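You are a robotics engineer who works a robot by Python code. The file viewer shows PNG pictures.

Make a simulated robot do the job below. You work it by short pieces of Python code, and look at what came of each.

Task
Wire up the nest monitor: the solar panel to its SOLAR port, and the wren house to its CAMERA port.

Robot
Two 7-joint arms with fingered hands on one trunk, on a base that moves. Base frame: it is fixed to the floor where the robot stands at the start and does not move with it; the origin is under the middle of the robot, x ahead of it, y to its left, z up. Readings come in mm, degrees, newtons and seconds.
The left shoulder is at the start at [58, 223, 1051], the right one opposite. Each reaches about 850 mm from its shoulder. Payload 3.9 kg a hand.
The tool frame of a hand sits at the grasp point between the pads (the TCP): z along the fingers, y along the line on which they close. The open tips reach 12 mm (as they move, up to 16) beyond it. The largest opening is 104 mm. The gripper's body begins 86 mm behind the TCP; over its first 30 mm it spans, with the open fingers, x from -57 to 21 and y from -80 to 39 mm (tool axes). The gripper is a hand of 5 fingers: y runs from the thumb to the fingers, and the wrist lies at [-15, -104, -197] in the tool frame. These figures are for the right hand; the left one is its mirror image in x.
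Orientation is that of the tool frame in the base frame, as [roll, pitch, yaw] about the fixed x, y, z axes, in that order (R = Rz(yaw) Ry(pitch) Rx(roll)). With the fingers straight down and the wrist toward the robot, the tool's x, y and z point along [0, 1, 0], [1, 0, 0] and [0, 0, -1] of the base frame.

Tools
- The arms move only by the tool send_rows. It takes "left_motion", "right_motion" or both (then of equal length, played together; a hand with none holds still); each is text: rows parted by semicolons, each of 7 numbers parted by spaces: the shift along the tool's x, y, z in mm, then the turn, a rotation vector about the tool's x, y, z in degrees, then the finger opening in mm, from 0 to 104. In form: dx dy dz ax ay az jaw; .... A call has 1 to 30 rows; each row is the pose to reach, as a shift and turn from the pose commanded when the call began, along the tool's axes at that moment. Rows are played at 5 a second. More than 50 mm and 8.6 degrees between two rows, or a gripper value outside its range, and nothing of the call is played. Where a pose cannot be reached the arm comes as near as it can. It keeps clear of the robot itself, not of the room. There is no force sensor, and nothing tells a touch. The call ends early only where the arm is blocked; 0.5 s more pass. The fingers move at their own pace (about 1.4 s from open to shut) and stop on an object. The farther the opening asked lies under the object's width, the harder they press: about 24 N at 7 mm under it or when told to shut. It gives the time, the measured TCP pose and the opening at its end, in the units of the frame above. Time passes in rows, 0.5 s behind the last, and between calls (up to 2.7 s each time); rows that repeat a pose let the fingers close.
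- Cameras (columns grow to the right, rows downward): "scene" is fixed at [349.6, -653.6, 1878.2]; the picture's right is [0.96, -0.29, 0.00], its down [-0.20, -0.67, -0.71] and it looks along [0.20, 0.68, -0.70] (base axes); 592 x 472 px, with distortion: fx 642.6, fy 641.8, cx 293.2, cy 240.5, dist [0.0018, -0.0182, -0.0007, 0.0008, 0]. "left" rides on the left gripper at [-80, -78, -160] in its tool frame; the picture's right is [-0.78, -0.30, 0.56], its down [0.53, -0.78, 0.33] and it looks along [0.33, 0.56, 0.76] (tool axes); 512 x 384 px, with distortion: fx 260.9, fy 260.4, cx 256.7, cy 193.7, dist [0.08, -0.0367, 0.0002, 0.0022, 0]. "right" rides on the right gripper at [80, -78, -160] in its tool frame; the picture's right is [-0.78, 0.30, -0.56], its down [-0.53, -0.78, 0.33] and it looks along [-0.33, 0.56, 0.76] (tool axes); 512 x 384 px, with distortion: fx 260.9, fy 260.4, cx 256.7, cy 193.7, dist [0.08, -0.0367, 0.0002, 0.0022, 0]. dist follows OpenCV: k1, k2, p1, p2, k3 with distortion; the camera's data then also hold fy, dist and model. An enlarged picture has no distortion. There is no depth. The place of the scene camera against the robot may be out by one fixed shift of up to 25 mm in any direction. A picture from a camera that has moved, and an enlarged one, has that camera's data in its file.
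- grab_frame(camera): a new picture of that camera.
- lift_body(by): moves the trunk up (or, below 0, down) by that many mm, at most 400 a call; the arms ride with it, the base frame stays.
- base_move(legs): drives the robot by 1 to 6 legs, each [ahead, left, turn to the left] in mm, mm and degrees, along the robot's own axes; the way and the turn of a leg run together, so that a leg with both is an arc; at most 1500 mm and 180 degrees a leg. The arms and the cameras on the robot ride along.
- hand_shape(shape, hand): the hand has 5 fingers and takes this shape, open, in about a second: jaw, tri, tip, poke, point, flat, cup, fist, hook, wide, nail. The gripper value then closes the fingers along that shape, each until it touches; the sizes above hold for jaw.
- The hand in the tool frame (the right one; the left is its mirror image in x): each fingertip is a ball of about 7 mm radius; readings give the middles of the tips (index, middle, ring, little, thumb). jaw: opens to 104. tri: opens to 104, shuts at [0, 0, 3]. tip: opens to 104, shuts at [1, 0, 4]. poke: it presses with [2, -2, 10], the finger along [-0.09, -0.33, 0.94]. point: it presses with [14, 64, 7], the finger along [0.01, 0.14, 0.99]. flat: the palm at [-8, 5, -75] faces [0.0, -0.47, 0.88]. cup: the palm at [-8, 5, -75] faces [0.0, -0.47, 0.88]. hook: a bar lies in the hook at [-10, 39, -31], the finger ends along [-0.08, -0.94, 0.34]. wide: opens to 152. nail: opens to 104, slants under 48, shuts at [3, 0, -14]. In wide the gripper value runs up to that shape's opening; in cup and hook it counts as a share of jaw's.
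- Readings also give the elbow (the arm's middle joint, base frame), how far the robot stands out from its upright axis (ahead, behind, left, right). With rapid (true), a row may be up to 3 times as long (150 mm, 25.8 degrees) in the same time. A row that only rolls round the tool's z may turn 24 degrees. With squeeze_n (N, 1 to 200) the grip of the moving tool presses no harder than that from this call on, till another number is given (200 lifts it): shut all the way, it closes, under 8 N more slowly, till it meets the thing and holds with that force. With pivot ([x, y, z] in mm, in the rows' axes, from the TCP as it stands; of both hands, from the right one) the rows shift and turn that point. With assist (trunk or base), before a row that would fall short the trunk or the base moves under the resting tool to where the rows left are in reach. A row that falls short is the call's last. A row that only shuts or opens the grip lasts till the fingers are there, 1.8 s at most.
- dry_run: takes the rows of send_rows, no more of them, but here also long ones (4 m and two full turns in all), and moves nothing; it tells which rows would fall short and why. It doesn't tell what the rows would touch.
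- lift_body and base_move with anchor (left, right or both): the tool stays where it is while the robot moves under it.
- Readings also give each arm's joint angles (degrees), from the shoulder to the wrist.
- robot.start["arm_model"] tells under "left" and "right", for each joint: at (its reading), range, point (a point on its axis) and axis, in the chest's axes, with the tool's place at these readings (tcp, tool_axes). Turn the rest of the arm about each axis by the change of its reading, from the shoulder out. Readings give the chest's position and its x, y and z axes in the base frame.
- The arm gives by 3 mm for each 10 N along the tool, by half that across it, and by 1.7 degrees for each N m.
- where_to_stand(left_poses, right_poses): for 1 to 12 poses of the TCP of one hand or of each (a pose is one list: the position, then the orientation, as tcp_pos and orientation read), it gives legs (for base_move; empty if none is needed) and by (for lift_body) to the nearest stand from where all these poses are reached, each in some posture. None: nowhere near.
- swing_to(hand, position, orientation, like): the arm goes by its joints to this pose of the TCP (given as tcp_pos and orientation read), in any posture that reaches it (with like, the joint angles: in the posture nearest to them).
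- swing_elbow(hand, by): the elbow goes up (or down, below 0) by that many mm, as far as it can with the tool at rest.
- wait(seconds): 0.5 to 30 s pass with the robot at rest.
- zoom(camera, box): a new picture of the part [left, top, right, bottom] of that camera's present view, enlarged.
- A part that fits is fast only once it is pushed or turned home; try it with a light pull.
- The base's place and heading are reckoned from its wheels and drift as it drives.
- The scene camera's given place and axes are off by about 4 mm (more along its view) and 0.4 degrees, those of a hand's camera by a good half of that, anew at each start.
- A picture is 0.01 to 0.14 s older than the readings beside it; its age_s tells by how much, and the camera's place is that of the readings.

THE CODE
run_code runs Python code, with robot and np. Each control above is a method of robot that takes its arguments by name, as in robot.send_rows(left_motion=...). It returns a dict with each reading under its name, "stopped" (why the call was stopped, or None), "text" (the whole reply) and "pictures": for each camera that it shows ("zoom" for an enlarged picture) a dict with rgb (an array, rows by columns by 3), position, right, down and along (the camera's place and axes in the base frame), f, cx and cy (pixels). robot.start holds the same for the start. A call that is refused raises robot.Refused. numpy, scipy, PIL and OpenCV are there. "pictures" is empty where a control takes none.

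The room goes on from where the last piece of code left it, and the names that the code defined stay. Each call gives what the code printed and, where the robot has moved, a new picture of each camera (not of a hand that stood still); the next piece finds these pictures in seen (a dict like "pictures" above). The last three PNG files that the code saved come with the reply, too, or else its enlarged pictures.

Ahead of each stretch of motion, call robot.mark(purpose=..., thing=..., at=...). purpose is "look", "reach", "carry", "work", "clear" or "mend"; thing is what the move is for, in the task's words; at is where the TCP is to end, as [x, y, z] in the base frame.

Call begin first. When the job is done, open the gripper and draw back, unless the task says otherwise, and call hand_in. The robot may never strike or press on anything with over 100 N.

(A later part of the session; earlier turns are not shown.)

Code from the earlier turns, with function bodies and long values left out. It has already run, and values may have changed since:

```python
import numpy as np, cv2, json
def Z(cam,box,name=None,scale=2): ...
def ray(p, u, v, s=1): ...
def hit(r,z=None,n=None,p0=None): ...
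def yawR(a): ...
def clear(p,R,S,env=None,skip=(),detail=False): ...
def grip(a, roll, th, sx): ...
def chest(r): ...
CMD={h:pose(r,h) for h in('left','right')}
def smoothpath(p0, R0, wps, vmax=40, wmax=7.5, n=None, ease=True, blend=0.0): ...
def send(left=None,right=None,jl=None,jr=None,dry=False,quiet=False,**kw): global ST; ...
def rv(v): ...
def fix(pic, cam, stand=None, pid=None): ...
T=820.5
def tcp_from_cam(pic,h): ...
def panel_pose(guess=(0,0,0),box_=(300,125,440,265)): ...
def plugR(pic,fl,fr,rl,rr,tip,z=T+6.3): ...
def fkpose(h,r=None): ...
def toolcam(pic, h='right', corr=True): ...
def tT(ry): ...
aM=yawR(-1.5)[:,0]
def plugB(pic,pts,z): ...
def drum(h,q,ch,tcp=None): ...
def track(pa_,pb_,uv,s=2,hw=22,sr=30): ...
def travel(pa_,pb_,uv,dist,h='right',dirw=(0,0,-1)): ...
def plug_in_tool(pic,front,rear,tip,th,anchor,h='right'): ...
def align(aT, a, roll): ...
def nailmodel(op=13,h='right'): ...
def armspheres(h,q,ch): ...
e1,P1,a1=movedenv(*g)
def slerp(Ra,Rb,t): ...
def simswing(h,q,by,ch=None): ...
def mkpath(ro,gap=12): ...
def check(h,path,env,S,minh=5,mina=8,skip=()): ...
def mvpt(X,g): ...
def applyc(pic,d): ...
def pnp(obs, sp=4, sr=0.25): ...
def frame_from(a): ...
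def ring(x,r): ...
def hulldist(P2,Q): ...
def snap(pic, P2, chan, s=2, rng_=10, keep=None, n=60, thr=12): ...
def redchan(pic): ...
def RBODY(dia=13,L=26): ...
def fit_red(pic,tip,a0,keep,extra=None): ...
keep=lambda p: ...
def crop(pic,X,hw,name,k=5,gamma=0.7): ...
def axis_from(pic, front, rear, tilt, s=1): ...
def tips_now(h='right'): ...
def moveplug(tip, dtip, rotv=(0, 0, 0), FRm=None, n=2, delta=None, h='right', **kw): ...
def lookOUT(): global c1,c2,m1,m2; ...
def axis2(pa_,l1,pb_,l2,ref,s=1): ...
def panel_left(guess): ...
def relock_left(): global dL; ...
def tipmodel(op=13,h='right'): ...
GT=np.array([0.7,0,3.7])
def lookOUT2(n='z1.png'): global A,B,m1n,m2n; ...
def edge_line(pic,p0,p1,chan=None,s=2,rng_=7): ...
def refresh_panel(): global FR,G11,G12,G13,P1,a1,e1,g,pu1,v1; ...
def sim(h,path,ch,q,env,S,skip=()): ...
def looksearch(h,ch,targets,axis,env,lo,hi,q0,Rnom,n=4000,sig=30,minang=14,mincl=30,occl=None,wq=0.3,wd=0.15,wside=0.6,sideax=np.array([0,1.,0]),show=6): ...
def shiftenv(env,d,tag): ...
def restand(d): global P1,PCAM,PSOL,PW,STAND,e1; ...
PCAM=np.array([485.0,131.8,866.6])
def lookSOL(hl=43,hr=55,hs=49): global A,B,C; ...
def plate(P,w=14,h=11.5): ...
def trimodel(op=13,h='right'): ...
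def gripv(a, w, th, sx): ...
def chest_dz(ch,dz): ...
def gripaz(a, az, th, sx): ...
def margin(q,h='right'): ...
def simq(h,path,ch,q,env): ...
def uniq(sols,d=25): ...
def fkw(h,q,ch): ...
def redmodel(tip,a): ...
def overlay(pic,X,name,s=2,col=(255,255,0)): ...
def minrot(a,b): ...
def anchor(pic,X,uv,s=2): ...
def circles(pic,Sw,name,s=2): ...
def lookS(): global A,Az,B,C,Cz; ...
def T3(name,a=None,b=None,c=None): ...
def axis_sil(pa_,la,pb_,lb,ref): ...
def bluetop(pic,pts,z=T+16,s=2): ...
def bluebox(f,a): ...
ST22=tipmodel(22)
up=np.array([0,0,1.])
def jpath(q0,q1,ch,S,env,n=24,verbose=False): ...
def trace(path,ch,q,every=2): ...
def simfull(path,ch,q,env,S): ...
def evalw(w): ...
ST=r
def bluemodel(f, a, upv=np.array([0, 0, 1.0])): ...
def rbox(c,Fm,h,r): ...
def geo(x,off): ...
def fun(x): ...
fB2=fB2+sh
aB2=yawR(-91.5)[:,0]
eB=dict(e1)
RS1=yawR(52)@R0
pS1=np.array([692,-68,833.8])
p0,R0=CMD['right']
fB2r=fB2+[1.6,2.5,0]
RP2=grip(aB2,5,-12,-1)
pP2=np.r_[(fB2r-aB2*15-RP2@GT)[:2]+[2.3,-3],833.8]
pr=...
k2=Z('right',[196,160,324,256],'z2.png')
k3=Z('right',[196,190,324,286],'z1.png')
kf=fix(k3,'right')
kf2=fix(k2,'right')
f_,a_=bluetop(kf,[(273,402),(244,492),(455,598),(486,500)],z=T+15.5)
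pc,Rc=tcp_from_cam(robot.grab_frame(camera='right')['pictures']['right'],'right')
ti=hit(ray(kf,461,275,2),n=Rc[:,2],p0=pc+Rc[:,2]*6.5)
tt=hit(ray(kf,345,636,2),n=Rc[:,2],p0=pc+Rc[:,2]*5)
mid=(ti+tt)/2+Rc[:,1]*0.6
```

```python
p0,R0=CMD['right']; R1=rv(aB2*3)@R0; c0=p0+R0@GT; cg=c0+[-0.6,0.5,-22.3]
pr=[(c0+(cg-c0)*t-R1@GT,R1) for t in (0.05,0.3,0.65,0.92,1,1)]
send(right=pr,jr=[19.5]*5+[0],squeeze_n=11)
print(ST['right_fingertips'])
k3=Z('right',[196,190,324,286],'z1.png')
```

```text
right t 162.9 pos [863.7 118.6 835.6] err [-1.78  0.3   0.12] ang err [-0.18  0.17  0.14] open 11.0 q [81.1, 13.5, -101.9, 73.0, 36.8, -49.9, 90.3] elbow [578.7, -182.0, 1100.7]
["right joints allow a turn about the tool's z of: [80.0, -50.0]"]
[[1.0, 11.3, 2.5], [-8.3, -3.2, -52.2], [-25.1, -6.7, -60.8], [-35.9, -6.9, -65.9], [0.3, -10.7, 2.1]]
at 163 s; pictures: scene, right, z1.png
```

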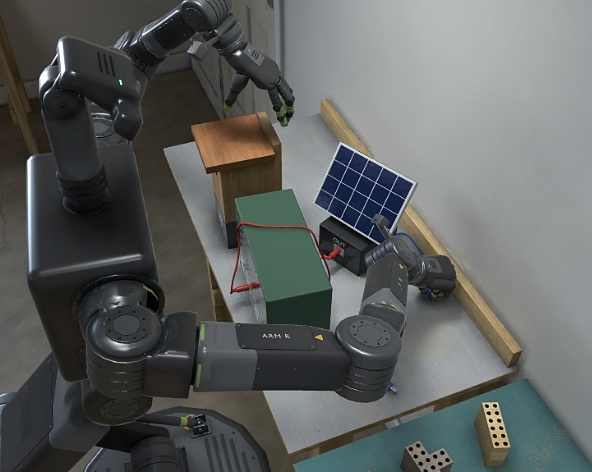

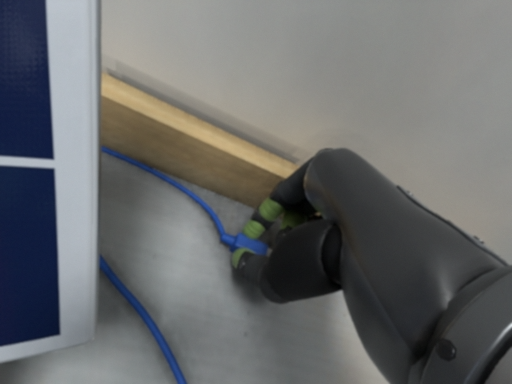

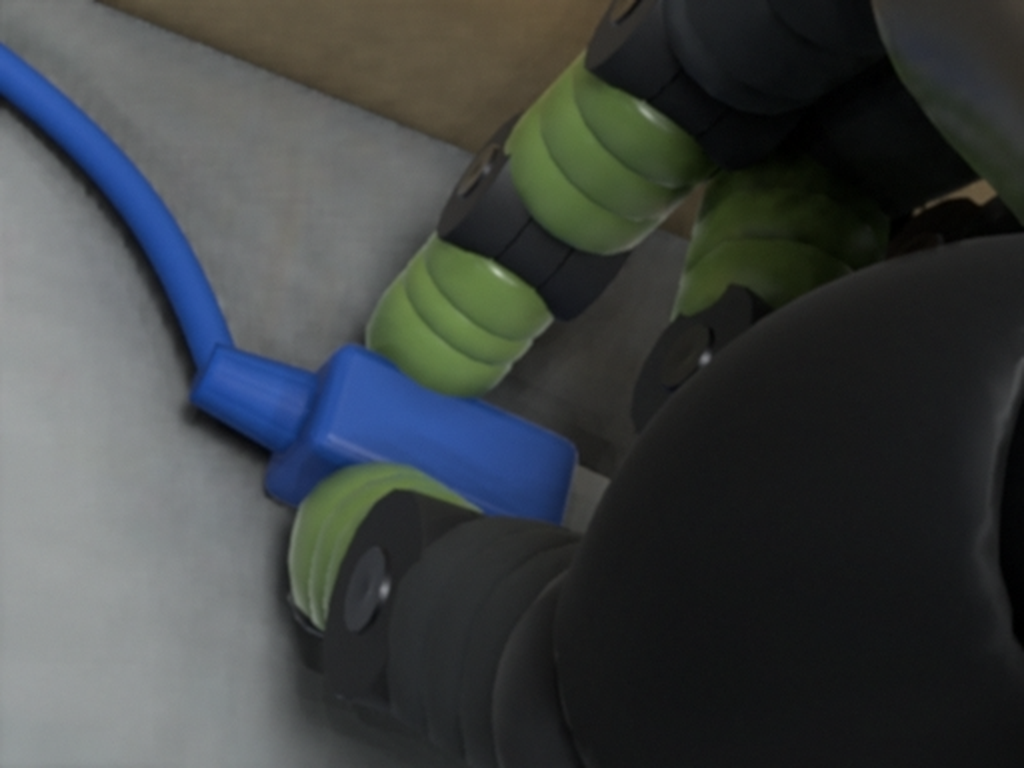

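```python
p0,R0=CMD['right']; RS2=grip(yawR(-25)[:,0],3,-12,-1); pS2=np.array([782,-48,834.4])
robot.mark(purpose='carry',thing='second blue plug to open table for a regrip',at=pS2.round().tolist())
eB['B1']=bluebox(np.array([703,-78,T+8]),yawR(-39)[:,0])
pr=[(p0+[-1.5,-1,6],R0)]+smoothpath(p0+[-1.5,-1,6],R0,[(p0+[-12,-22,20],R0),(np.array([825,20,858.]),slerp(R0,RS2,0.25)),(pS2+[3,5,18],RS2),(pS2,RS2)],vmax=25,blend=0.9)
if check('right',pr,eB,tipmodel(11),skip=('B2','table')): send(right=pr,jr=0,squeeze_n=11)
print(ST['right_fingertips'])
k2=Z('right',[196,190,324,286],'z2.png')
C=fix(Z('scene',[300,220,520,395],'z3.png'),'scene')
```

```text
check right True n 14 ik True hand (7.3, 'rail', [3.0, 30.0, -26.0], 0) arm (46.8, 'monitor', 0) margin 28 torso 156.6 q_end [ 79.  38. -96.  67. 126. -50. -50.] elbow [ 526. -307. 1108.]
right t 166.1 pos [780.4 -48.4 836.2] err [-1.6 -0.4  1.8] ang err [ 0.17 -0.17  0.11] open 10.9 q [78.0, 38.7, -92.5, 69.0, 122.5, -51.6, -48.2] elbow [523.6, -311.1, 1101.1]
["right joints allow a turn about the tool's z of: [30.0, -50.0]"]
[[1.0, 11.3, 2.5], [-8.9, -1.8, -58.1], [-24.7, -5.2, -64.9], [-37.5, -6.2, -70.2], [0.3, -10.7, 2.1]]
at 166 s; pictures: scene, right, z2.png, z3.png
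```

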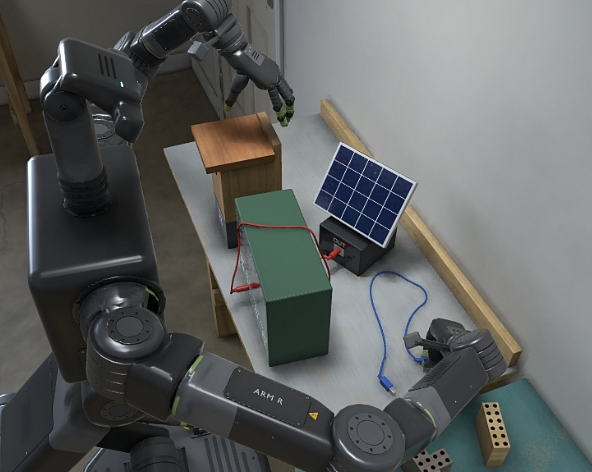

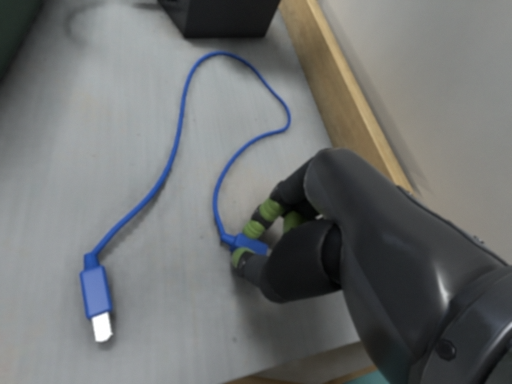

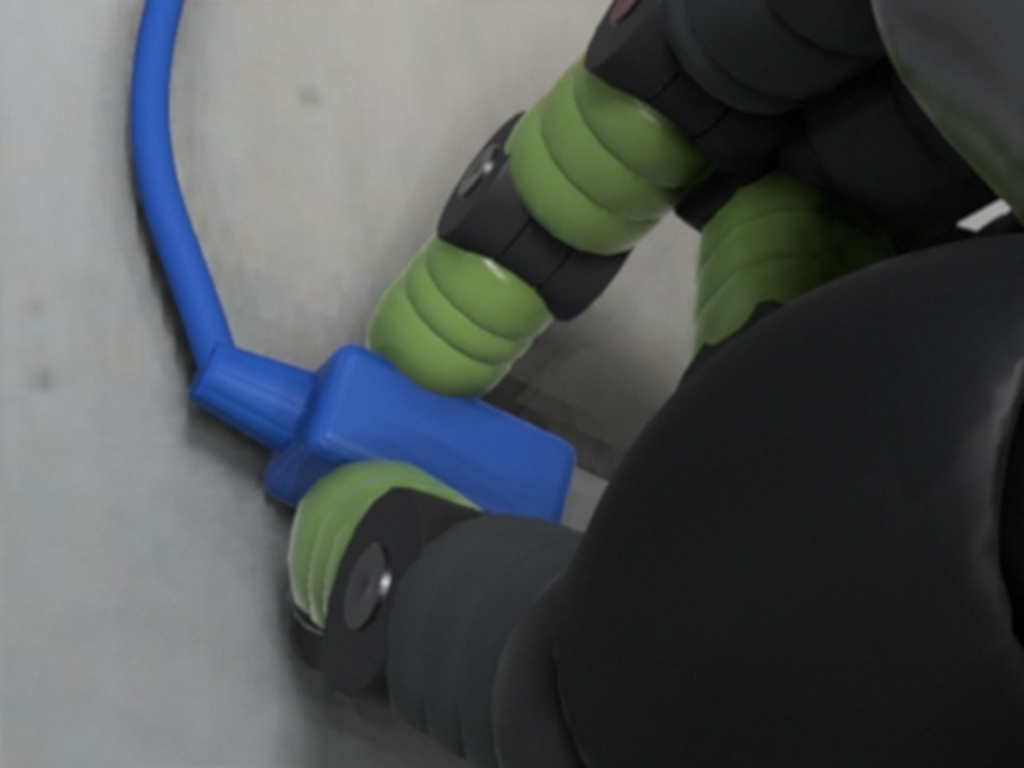

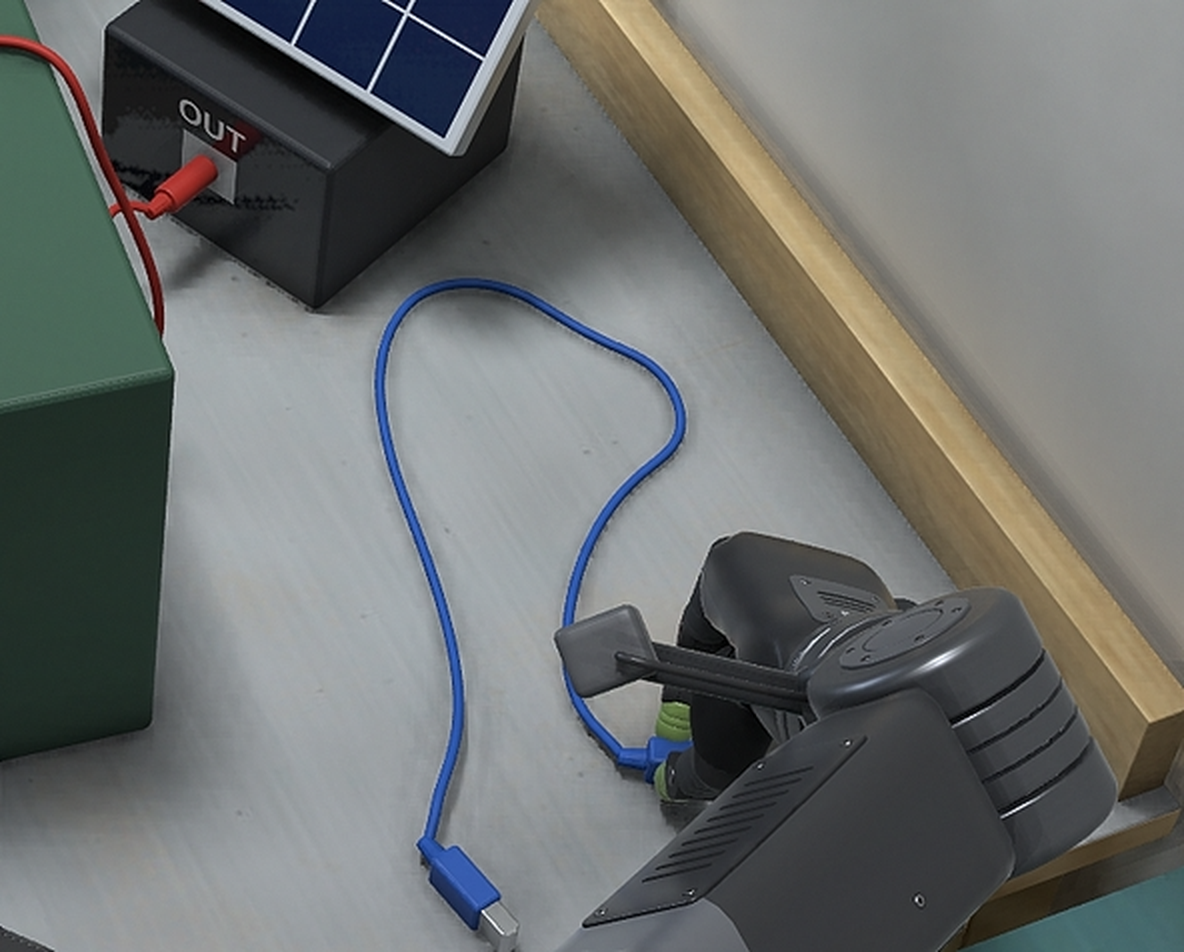

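```python
k3=fix(Z('right',[50,255,150,345],'z1.png'),'right'); print(k3['rgb'].shape)
C=fix(Z('scene',[340,345,438,423],'z3.png'),'scene')
```

```text
(384, 512, 3)
at 166 s; pictures: z1.png, z3.png
```

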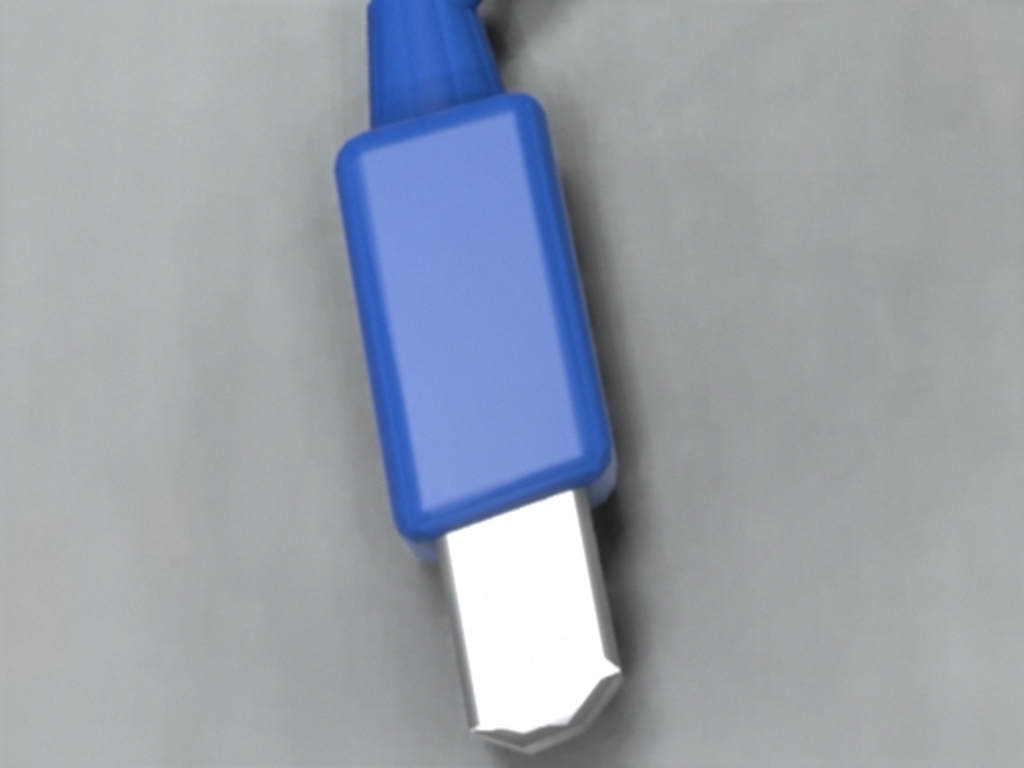

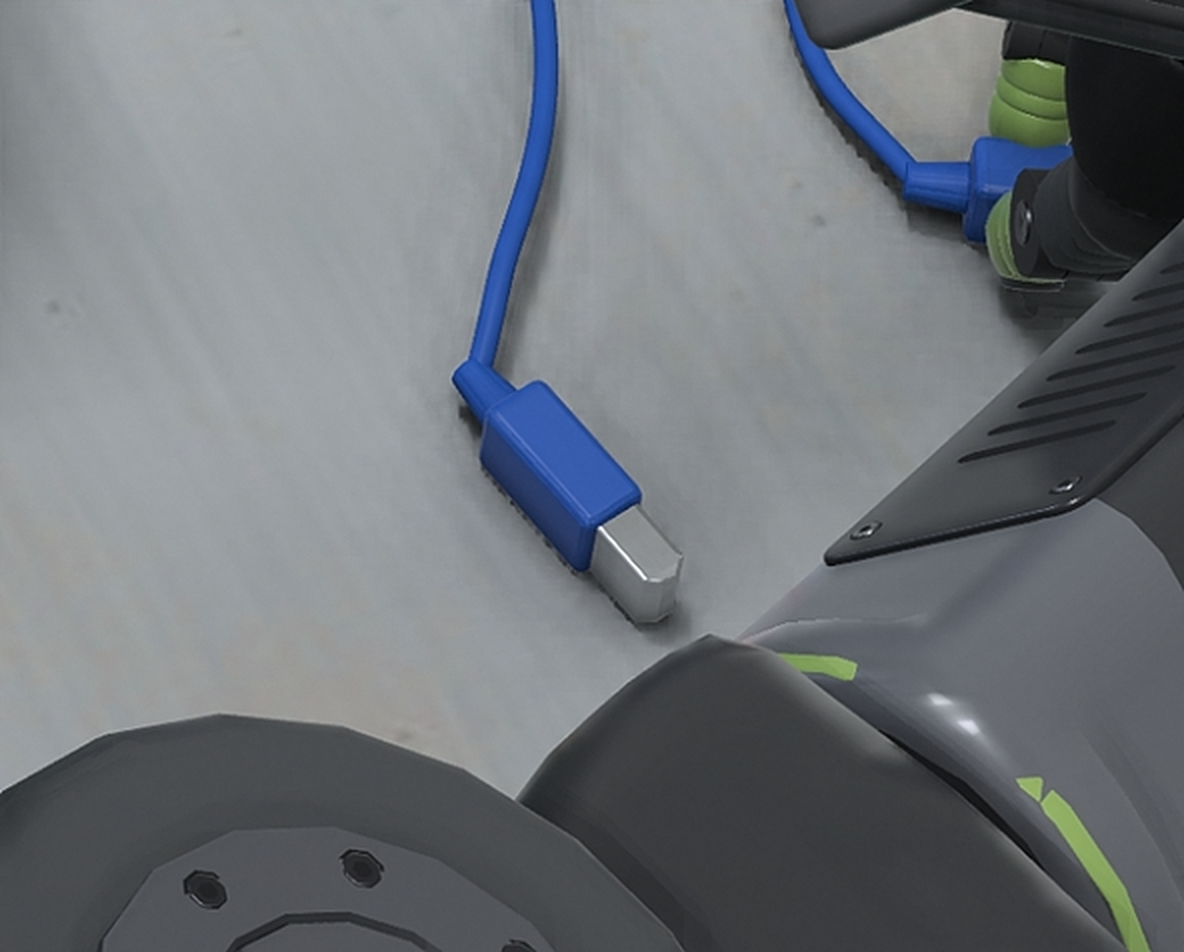

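```python
fB1,aB1=bluetop(k3,[(332,143),(540,88),(613,476),(402,548)],z=T+15.5)
bluetop(C,[(486,408),(541,378),(642,496),(586,528)],z=T+15.5)
chA=chest(ST); qA=np.array(ST['right_joint angles']); p0,R0=CMD['right']; baseA=np.array(ST['robot x, y, heading'][:2])
eB['B1']=bluebox(fB1,aB1); eB['B2']=bluebox(np.array([795,-55,T+8]),yawR(-25)[:,0])
S11=tipmodel(11)
for th0 in (-12,5,20):
 for yw,cS in ((-20,(680,-75)),(0,(670,-60)),(-30,(690,-80))):
  RP=grip(aB1,1,th0,-1); cP=fB1-aB1*16+[0,0,2]; a=yawR(yw)[:,0]; cS=np.r_[cS,T+10]
  R1=grip(a,1,th0,-1); R2=grip(a,-2,56,-1)
  w=[(p0+up*30,R0),(cP+up*30-RP@GT,RP),(cP-RP@GT,RP),(cS-R1@GT,R1),(cS-R2@GT,R2),(cS+up*45-R2@GT,R2)]
  q,dd=sim('right',smoothpath(p0,R0,w,wmax=7),chA,qA,eB,ST22[np.linalg.norm(ST22[:,:3],axis=1)>30],skip=('B1','B2'))
  print(th0,yw,dd)
  for bB in ((0,170),(20,120)):
    d=np.r_[np.array(bB)-baseA,0]; ch=(chA[0]+d,chA[1]); Ri=grip(aM,90,56,-1); pi=PCAM-aM*16-Ri@GT
    q2,dd=sim('right',smoothpath(cS+up*45-R2@GT+d,R2,[(pi-aM*60+[0,-30,5],slerp(R2,Ri,0.8)),(pi-aM*35,Ri),(pi,Ri)]),ch,q,e1,S11); print('      ',bB,dd)
```

```text
front [690.38 -87.41 836.  ] len 25.0 w 11.5 11.1 yaw -73.1
front [686.5  -84.09 836.  ] len 25.1 w 10.6 10.8 yaw -74.5
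-12 -20 {'ok': True, 'hand': (11.0, 'table', 26), 'arm': (76.4, 'bricks', 12), 'm': 11, 'torso': 122.9, 'q': [75.0, 59.0, -110.0, 133.0, -9.0, -56.0, 24.0], 'elb': [438.0, -394.0, 1106.0]}
       (0, 170) {'ok': True, 'hand': (9.2, 'monitor', 14), 'arm': (101.7, 'table', 14), 'm': 11, 'torso': 93.1, 'q': [39.0, 32.0, -93.0, 83.0, -109.0, -76.0, 151.0], 'elb': [197.0, -208.0, 937.0]}
       (20, 120) {'ok': True, 'hand': (9.2, 'monitor', 14), 'arm': (101.7, 'table', 14), 'm': 11, 'torso': 71.6, 'q': [38.0, 26.0, -94.0, 83.0, -108.0, -76.0, 144.0], 'elb': [222.0, -229.0, 922.0]}
-12 0 {'ok': True, 'hand': (11.1, 'table', 28), 'arm': (76.4, 'bricks', 12), 'm': 14, 'torso': 158.2, 'q': [60.0, 68.0, -91.0, 130.0, 3.0, -27.0, -3.0], 'elb': [383.0, -420.0, 1092.0]}
       (0, 170) {'ok': True, 'hand': (9.2, 'monitor', 14), 'arm': (101.7, 'table', 14), 'm': 14, 'torso': 18.8, 'q': [-1.0, -0.0, -12.0, 83.0, -22.0, 52.0, 26.0], 'elb': [22.0, -48.0, 840.0]}
       (20, 120) {'ok': True, 'hand': (9.2, 'monitor', 14), 'arm': (101.7, 'table', 14), 'm': 14, 'torso': -27.7, 'q': [-4.0, -7.0, -13.0, 83.0, -27.0, 52.0, 23.0], 'elb': [26.0, -59.0, 843.0]}
-12 -30 {'ok': True, 'hand': (11.0, 'table', 24), 'arm': (68.4, 'monitor', 25), 'm': 12, 'torso': 118.1, 'q': [83.0, 51.0, -118.0, 132.0, -7.0, -69.0, 34.0], 'elb': [480.0, -365.0, 1124.0]}
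       (0, 170) {'ok': True, 'hand': (9.2, 'monitor', 14), 'arm': (101.7, 'table', 14), 'm': 12, 'torso': 90.7, 'q': [47.0, 31.0, -106.0, 83.0, -101.0, -84.0, 149.0], 'elb': [227.0, -203.0, 958.0]}
       (20, 120) {'ok': True, 'hand': (9.2, 'monitor', 14), 'arm': (101.7, 'table', 14), 'm': 11, 'torso': 65.5, 'q': [46.0, 25.0, -107.0, 83.0, -99.0, -84.0, 142.0], 'elb': [253.0, -222.0, 944.0]}
5 -20 {'ok': True, 'hand': (11.0, 'table', 24), 'arm': (84.4, 'monitor', 9), 'm': 2, 'torso': 122.9, 'q': [76.0, 59.0, -111.0, 133.0, -10.0, -56.0, 24.0], 'elb': [440.0, -394.0, 1108.0]}
       (0, 170) {'ok': True, 'hand': (9.2, 'monitor', 14), 'arm': (101.7, 'table', 14), 'm': 11, 'torso': 93.1, 'q': [40.0, 32.0, -94.0, 83.0, -109.0, -77.0, 151.0], 'elb': [199.0, -208.0, 938.0]}
       (20, 120) {'ok': True, 'hand': (9.2, 'monitor', 14), 'arm': (101.7, 'table', 14), 'm': 11, 'torso': 71.6, 'q': [39.0, 26.0, -95.0, 83.0, -107.0, -77.0, 144.0], 'elb': [224.0, -228.0, 924.0]}
5 0 {'ok': True, 'hand': (11.1, 'table', 26), 'arm': (81.2, 'bricks', 22), 'm': 4, 'torso': 158.2, 'q': [62.0, 68.0, -93.0, 130.0, 2.0, -27.0, -1.0], 'elb': [385.0, -420.0, 1096.0]}
       (0, 170) {'ok': True, 'hand': (9.2, 'monitor', 14), 'arm': (101.7, 'table', 14), 'm': 14, 'torso': 14.3, 'q': [-2.0, -1.0, -10.0, 83.0, -24.0, 52.0, 28.0], 'elb': [21.0, -41.0, 840.0]}
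       (20, 120) {'ok': True, 'hand': (9.2, 'monitor', 14), 'arm': (101.7, 'table', 14), 'm': 14, 'torso': -32.2, 'q': [-5.0, -8.0, -11.0, 83.0, -30.0, 52.0, 25.0], 'elb': [24.0, -52.0, 844.0]}
5 -30 {'ok': True, 'hand': (11.0, 'table', 22), 'arm': (68.4, 'monitor', 23), 'm': 7, 'torso': 118.1, 'q': [84.0, 51.0, -119.0, 132.0, -7.0, -69.0, 35.0], 'elb': [481.0, -365.0, 1124.0]}
       (0, 170) {'ok': True, 'hand': (9.2, 'monitor', 14), 'arm': (101.7, 'table', 14), 'm': 12, 'torso': 90.7, 'q': [48.0, 31.0, -106.0, 83.0, -101.0, -84.0, 149.0], 'elb': [228.0, -203.0, 959.0]}
       (20, 120) {'ok': True, 'hand': (9.2, 'monitor', 14), 'arm': (101.7, 'table', 14), 'm': 11, 'torso': 65.5, 'q': [46.0, 25.0, -107.0, 83.0, -99.0, -84.0, 142.0], 'elb': [253.0, -222.0, 945.0]}
20 -20 {'ok': True, 'hand': (-26.1, 'monitor', 9), 'arm': (32.8, 'monitor', 9), 'm': 10, 'torso': 122.9, 'q': [85.0, 56.0, -121.0, 133.0, -11.0, -57.0, 31.0], 'elb': [456.0, -387.0, 1132.0]}
       (0, 170) {'ok': True, 'hand': (9.2, 'monitor', 14), 'arm': (101.7, 'table', 14), 'm': 11, 'torso': 93.1, 'q': [45.0, 31.0, -102.0, 83.0, -103.0, -82.0, 149.0], 'elb': [219.0, -205.0, 953.0]}
       (20, 120) {'ok': True, 'hand': (9.2, 'monitor', 14), 'arm': (101.7, 'table', 14), 'm': 11, 'torso': 71.6, 'q': [44.0, 26.0, -103.0, 83.0, -102.0, -82.0, 143.0], 'elb': [244.0, -225.0, 938.0]}
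20 0 {'ok': True, 'hand': (-26.1, 'monitor', 9), 'arm': (33.2, 'monitor', 9), 'm': 0, 'torso': 151.8, 'q': [60.0, 68.0, -91.0, 130.0, 3.0, -27.0, -3.0], 'elb': [384.0, -420.0, 1093.0]}
       (0, 170) {'ok': True, 'hand': (9.2, 'monitor', 14), 'arm': (101.7, 'table', 14), 'm': 14, 'torso': 18.4, 'q': [-1.0, -0.0, -11.0, 83.0, -22.0, 52.0, 26.0], 'elb': [22.0, -47.0, 840.0]}
       (20, 120) {'ok': True, 'hand': (9.2, 'monitor', 14), 'arm': (101.7, 'table', 14), 'm': 14, 'torso': -28.1, 'q': [-4.0, -7.0, -12.0, 83.0, -27.0, 52.0, 24.0], 'elb': [26.0, -59.0, 843.0]}
20 -30 {'ok': True, 'hand': (-26.1, 'monitor', 9), 'arm': (34.7, 'monitor', 9), 'm': 12, 'torso': 118.1, 'q': [88.0, 49.0, -124.0, 132.0, -7.0, -70.0, 39.0], 'elb': [491.0, -358.0, 1141.0]}
       (0, 170) {'ok': True, 'hand': (9.2, 'monitor', 14), 'arm': (101.7, 'table', 14), 'm': 12, 'torso': 90.7, 'q': [50.0, 30.0, -110.0, 83.0, -98.0, -86.0, 148.0], 'elb': [238.0, -199.0, 967.0]}
       (20, 120) {'ok': True, 'hand': (9.2, 'monitor', 14), 'arm': (101.7, 'table', 14), 'm': 11, 'torso': 65.5, 'q': [49.0, 24.0, -111.0, 83.0, -96.0, -87.0, 142.0], 'elb': [264.0, -218.0, 953.0]}
at 166 s; pictures: none, as the robot has not moved
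```

```python
pc,Rc=tcp_from_cam(robot.grab_frame(camera='right')['pictures']['right'],'right'); p0,R0=CMD['right']; print(pc-p0)
aB1=yawR(-73.7)[:,0]; RP=grip(aB1,1,-12,-1); GC=np.array([0.7,-2.2,3.7])
pP=fB1-aB1*15.5-RP@GC-np.array([-2.5,1.0,0]); pP[2]=833.2; print(pP)
robot.mark(purpose='reach',thing='first plug of the blue camera cable',at=pP.round().tolist())
pr=[(p0-up*0.8,R0)]*3+[(p0+up*5,R0)]+smoothpath(p0+up*5,R0,[(p0+up*28+[-5,0,0],R0),(pP+[15,0,34],slerp(R0,RP,0.9)),(pP+up*24,RP)],vmax=30,blend=1)
if check('right',pr,eB,tipmodel(24),skip=('B2','table')): send(right=pr,jr=[14,24,24]+[24]*(len(pr)-3),squeeze_n=11)
print(ST['right_fingertips'])
k3=Z('right',[196,190,324,286],'z1.png')
C=fix(Z('scene',[340,310,480,422],'z3.png'),'scene')
```

```text
[-1.57  1.57  1.  ]
[690.99 -74.33 833.2 ]
check right True n 13 ik True hand (11.8, 'B1', [0.0, -18.0, 3.0], 12) arm (72.2, 'bricks', 0) margin 27 torso 211.2 q_end [  91.   59. -112.  117.   47.  -38.   67.] elbow [ 448. -394. 1155.]
right t 169.9 pos [690.4 -72.4 857.7] err [-0.59  1.93  0.5 ] ang err [ 0.11 -0.35  0.01] open 27.1 q [90.8, 59.4, -111.8, 117.9, 46.7, -38.3, 68.1] elbow [444.9, -394.4, 1151.1]
["right joints allow a turn about the tool's z of: [130.0, -20.0]"]
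[[0.5, 20.7, 4.7], [-8.2, -4.5, -47.7], [-25.0, -7.1, -55.1], [-36.0, -8.2, -61.9], [0.4, -20.7, 2.9]]
at 170 s; pictures: scene, right, z1.png, z3.png
```

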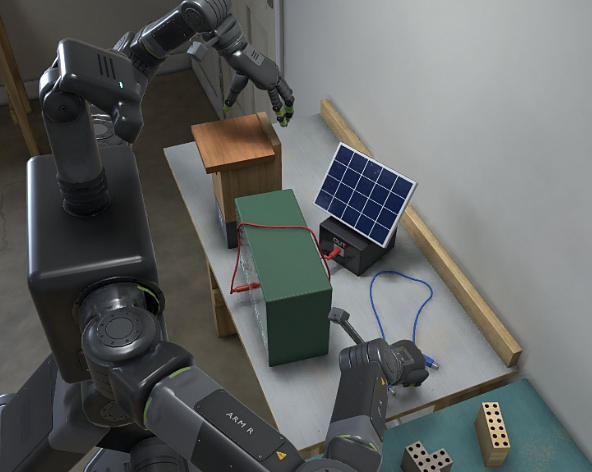

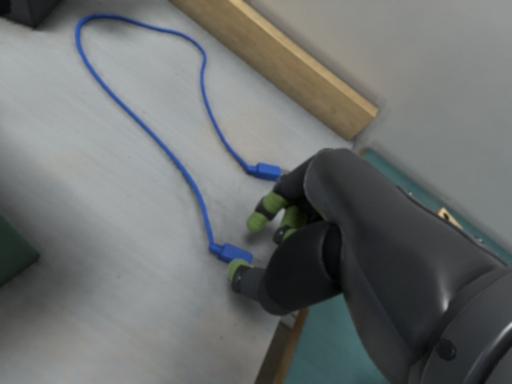

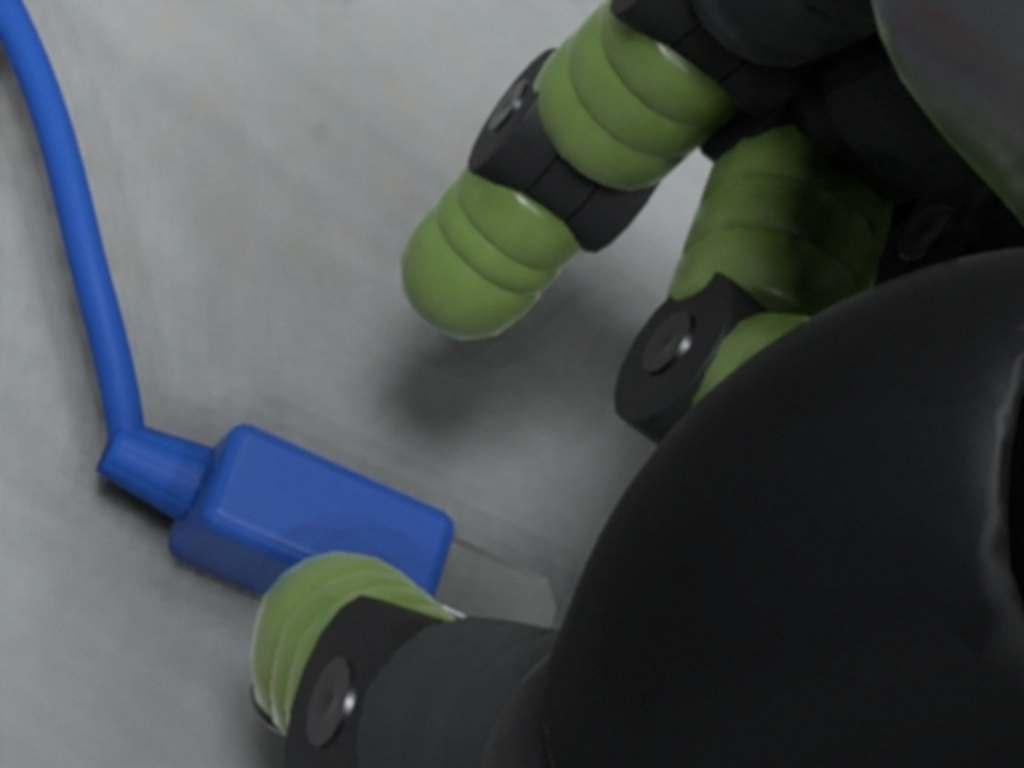

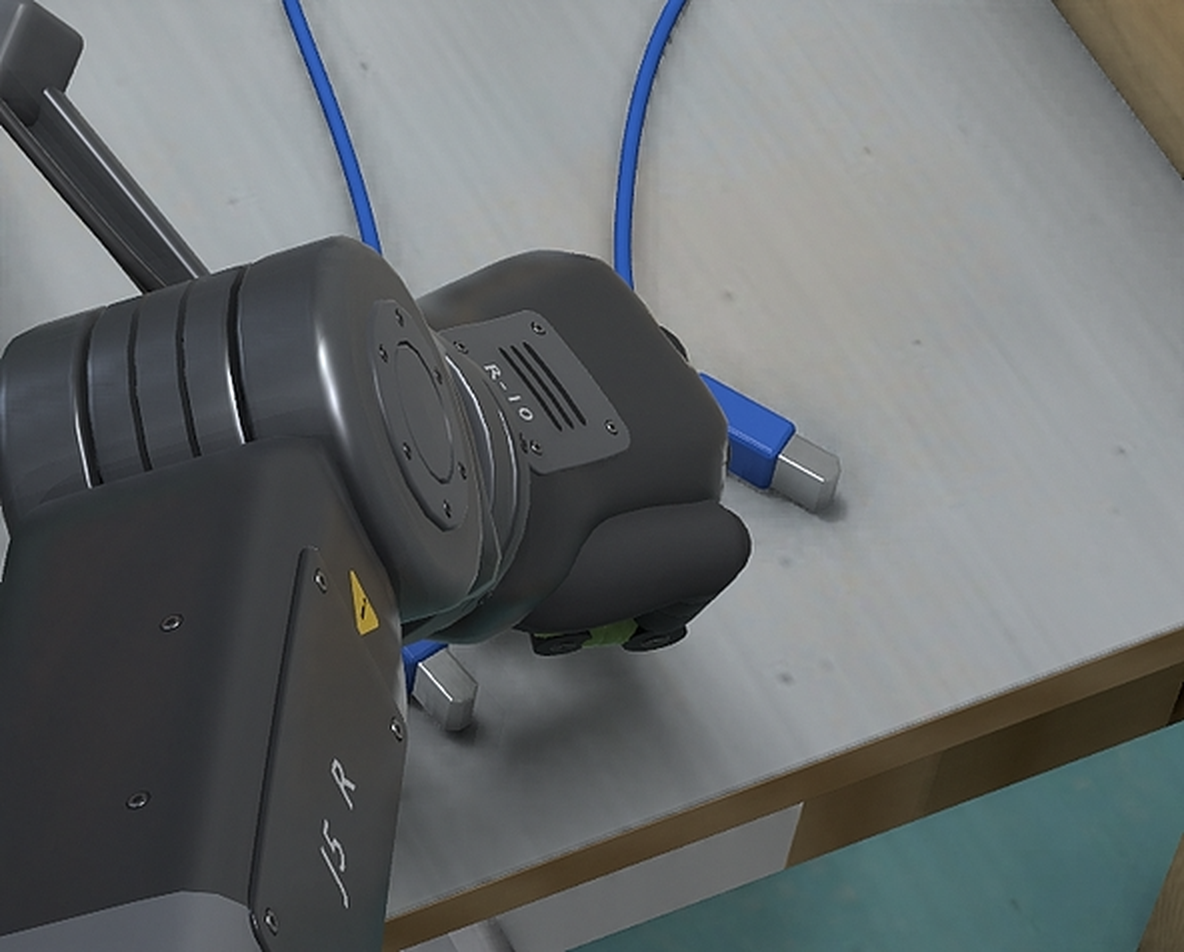

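```python
kf=fix(k3,'right')
f_,a_=bluetop(kf,[(240,422),(203,516),(428,616),(457,517)],z=T+15.5)
pc,Rc=tcp_from_cam(robot.grab_frame(camera='right')['pictures']['right'],'right'); print(pc,CMD['right'][0])
ti=hit(ray(kf,472,268,2),n=Rc[:,2],p0=pc+Rc[:,2]*6.5); tt=hit(ray(kf,347,643,2),n=Rc[:,2],p0=pc+Rc[:,2]*5)
mid=(ti+tt)/2+Rc[:,1]*0.6; dlt=f_-a_*15.5-mid; print('mid',mid,'to target',dlt)
p0,R0=CMD['right']; pg=p0+[dlt[0],dlt[1],830.3-mid[2]]; print(pg)
aS=yawR(-18)[:,0]; R1=yawR(-18+73.7)@R0; c1=pg+R0@GT+[3,-3,0]
if np.abs(dlt[:2]).max()<5:
    pr=[(p0+(pg-p0)*np.array([min(1,2.5*t),min(1,2.5*t),t]),R0) for t in (0.12,0.4,0.7,0.93,1,1)]
    n0=len(pr); pr+=smoothpath(pg,R0,[(pg+up*5,slerp(R0,R1,0.08)),(c1+up*5-slerp(R0,R1,0.92)@GT,slerp(R0,R1,0.92)),(c1-R1@GT,R1)],vmax=5,wmax=7.5)
    if check('right',pr,eB,tipmodel(20),skip=('B1','B2','table')): send(right=pr,jr=[24]*5+[0]*(len(pr)-5),squeeze_n=11)
print(ST['right_fingertips'])
k3=Z('right',[196,190,324,286],'z1.png')
```

```text
front [686.97 -84.   836.  ] len 24.5 w 10.4 10.7 yaw -72.5
[688.76 -72.68 858.1 ] [690.99 -74.33 857.2 ]
mid [687.33 -72.29 852.36] to target [ -5.02   3.07 -23.86]
[685.97 -71.26 835.14]
[[0.5, 20.7, 4.7], [-8.2, -4.5, -47.7], [-25.0, -7.1, -55.1], [-36.0, -8.2, -61.9], [0.4, -20.7, 2.9]]
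at 170 s; pictures: z1.png
```

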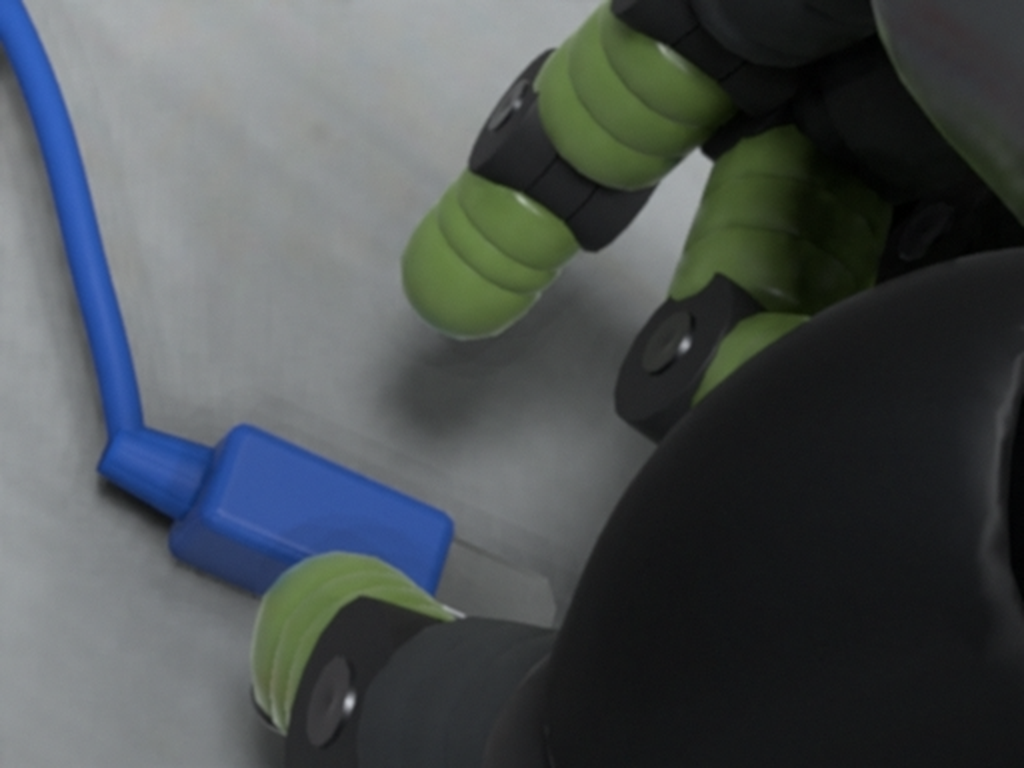

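```python
pg[2]=834.3; R1=yawR(-18+73)@R0; c1=pg+R0@GT+[3,-3,0]
pr=[(p0+(pg-p0)*np.array([min(1,3*t),min(1,3*t),t]),R0) for t in (0.12,0.36,0.7,0.93,1,1)]
pr+=smoothpath(pg,R0,[(pg+up*5,slerp(R0,R1,0.08)),(c1+up*5-slerp(R0,R1,0.92)@GT,slerp(R0,R1,0.92)),(c1-R1@GT,R1)],vmax=5,wmax=7.5)
if check('right',pr,eB,tipmodel(20),skip=('B1','B2','table')): send(right=pr,jr=[24]*5+[0]*(len(pr)-5),squeeze_n=11)
print(ST['right_fingertips'])
k3=Z('right',[196,190,324,286],'z1.png')
```

```text
check right True n 16 ik True hand (32.5, 'bricks', [-41.0, -24.0, -100.0], 4) arm (76.8, 'bricks', 15) margin 19 torso 231.2 q_end [  88.   50. -110.   90.  127.  -44.  -50.] elbow [ 486. -361. 1142.]
right t 174.6 pos [688.8 -72.9 836.6] err [-1.17  0.47  2.3 ] ang err [ 0.26  0.23 -0.05] open 9.4 q [84.2, 51.1, -104.3, 90.7, 123.3, -46.0, -47.7] elbow [481.2, -366.2, 1132.8]
["right joints allow a turn about the tool's z of: [20.0, -140.0]"]
[[0.7, 10.6, 4.4], [-8.1, -1.8, -57.9], [-24.6, -4.7, -65.4], [-36.6, -4.4, -70.1], [0.3, -12.4, 1.7]]
at 175 s; pictures: scene, right, z1.png
```

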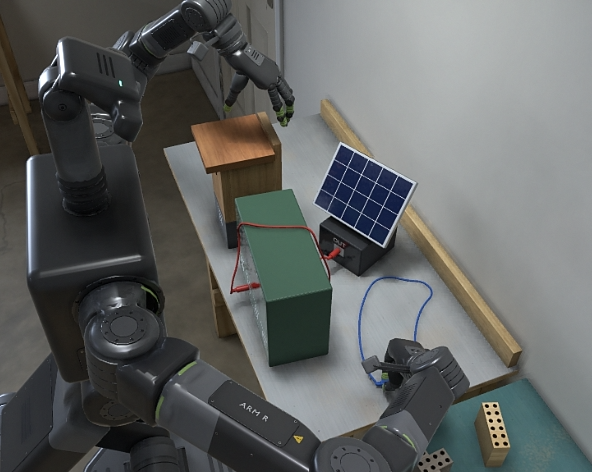

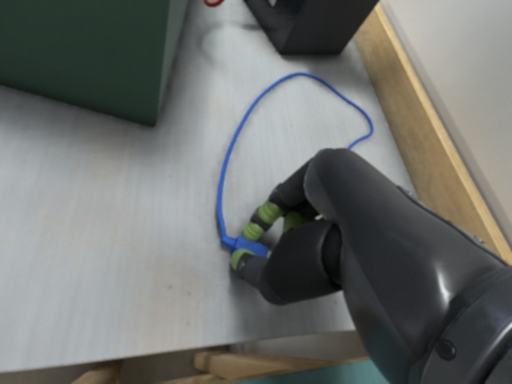

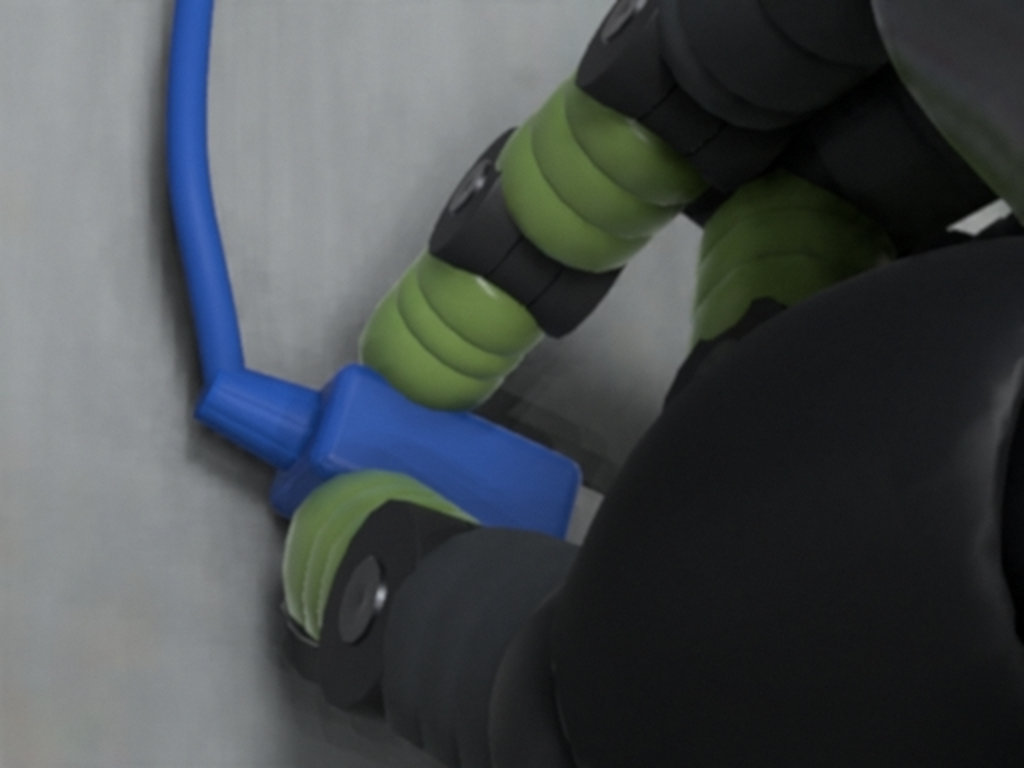

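```python
kf=fix(k3,'right'); pc,Rc=tcp_from_cam(robot.grab_frame(camera='right')['pictures']['right'],'right')
f_,a_=bluetop(kf,[(348,362),(317,458),(558,565),(586,468)],z=T+15.5)
ti=hit(ray(kf,434,338,2),n=Rc[:,2],p0=pc+Rc[:,2]*6.5); tt=hit(ray(kf,378,562,2),n=Rc[:,2],p0=pc+Rc[:,2]*5); mid=(ti+tt)/2
back=(f_-mid)@a_; print('pinch behind front',back,'z',mid[2]-T)
p0,R0=CMD['right']; aS=yawR(-18)[:,0]; GP=np.array([0.6,-0.8,3.2]); c0=p0+R0@GP
R2=grip(aS,-1,56,-1); c1=c0+aS*(back-16)+[0,0,-2]
pr=[(p0-up*0.8,R0)]*2+[(c-R@GP,R) for c,R in smoothpath(c0-up*0.8,R0,[(c1,R2)],wmax=7.5)]
print(clear(*pr[-1],ST22[np.linalg.norm(ST22[:,:3],axis=1)>30],eB,skip=('B1',),detail=True))
chA=chest(ST); q=trace(pr,chA,np.array(ST['right_joint angles']),2)
d=send(right=pr,jr=16,dry=True)
```

```text
front [701.12 -81.58 836.  ] len 24.7 w 9.7 9.9 yaw -17.1
pinch behind front 15.643644862993822 z 10.070125097778828
{'monitor': (40.5, [9.0, 22.0, -88.0]), 'sbase': (227.2, [4.0, 34.0, -34.0]), 'panel': (227.0, [-28.0, 28.0, -78.0]), 'wren': (378.0, [9.0, 22.0, -88.0]), 'roof': (403.3, [-16.0, 22.0, -88.0]), 'table': (9.5, [3.0, 29.0, -18.0]), 'rail': (222.1, [-45.0, 15.0, -33.0]), 'wall': (247.1, [-45.0, 15.0, -33.0]), 'teal': (60.8, [83.0, -86.0, -168.0]), 'bricks': (78.2, [-15.0, -58.0, -136.0]), 'B2': (82.2, [3.0, 29.0, -18.0]), 'red': (241.2, [9.0, 22.0, -88.0])}
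   0 [690. -73. 834.] [  84.   51. -104.   90.  123.  -46.  -48.] True (76.0, 'bricks')
   2 [690. -73. 834.] [  85.   52. -106.   93.  120.  -43.  -46.] True (79.1, 'bricks')
   4 [689. -73. 833.] [  91.   54. -114.  104.   98.  -30.  -33.] True (84.8, 'bricks')
   6 [688. -73. 833.] [  92.   56. -118.  114.   58.  -25.   -2.] True (84.9, 'bricks')
   8 [687. -72. 833.] [  80.   59. -109.  121.   24.  -34.   14.] True (89.8, 'bricks')
   10 [687. -72. 832.] [  68.   59. -103.  125.   -2.  -43.   21.] True (99.7, 'bricks')
   12 [686. -72. 832.] [  62.   58. -102.  125.  -18.  -48.   24.] True (86.5, 'table')
every row is in reach
right fingertips at the last pose, as now bent (base frame): [[690.0, -63.0, 829.0], [643.0, -59.0, 872.0], [646.0, -63.0, 890.0], [647.0, -63.0, 903.0], [683.0, -83.0, 832.0]]
at 175 s; pictures: scene
```

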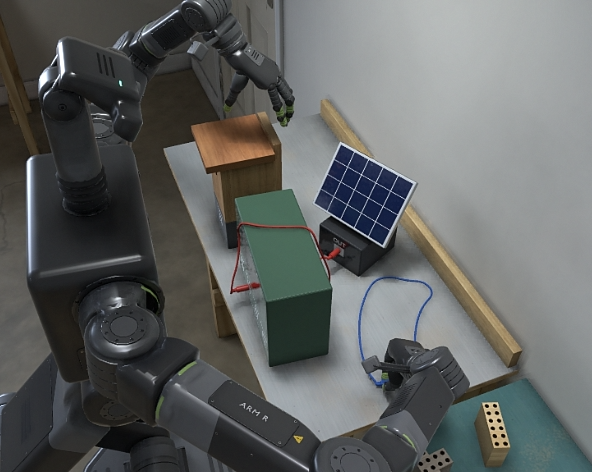

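```python
robot.mark(purpose='reach',thing='first blue plug, regrip from behind',at=(c1-R2@GP).round().tolist())
c1=c0+aS*(back-16)+[0,0,-0.3]
pr=[(p0-up*0.8,R0)]*2+[(c-R@GP,R) for c,R in smoothpath(c0-up*0.3,R0,[(c1,R2)],wmax=5.5)]
send(right=pr,jr=17)
print(ST['right_fingertips'])
k3=Z('right',[196,190,324,286],'z1.png')
C=fix(Z('scene',[340,345,438,423],'z3.png'),'scene')
```

```text
right t 178.9 pos [684.8 -71.7 835.1] err [-1.47  0.35  1.85] ang err [ 0.04 -0.03  0.09] open 17.6 q [61.4, 58.3, -101.5, 126.2, -17.5, -48.7, 23.3] elbow [424.8, -390.7, 1068.7]
["right joints allow a turn about the tool's z of: [220.0, -210.0]"]
[[-0.2, 15.4, 3.5], [-8.8, -3.9, -46.8], [-23.9, -6.2, -55.8], [-35.1, -8.1, -62.0], [0.3, -15.6, 3.1]]
at 179 s; pictures: scene, right, z1.png, z3.png
```

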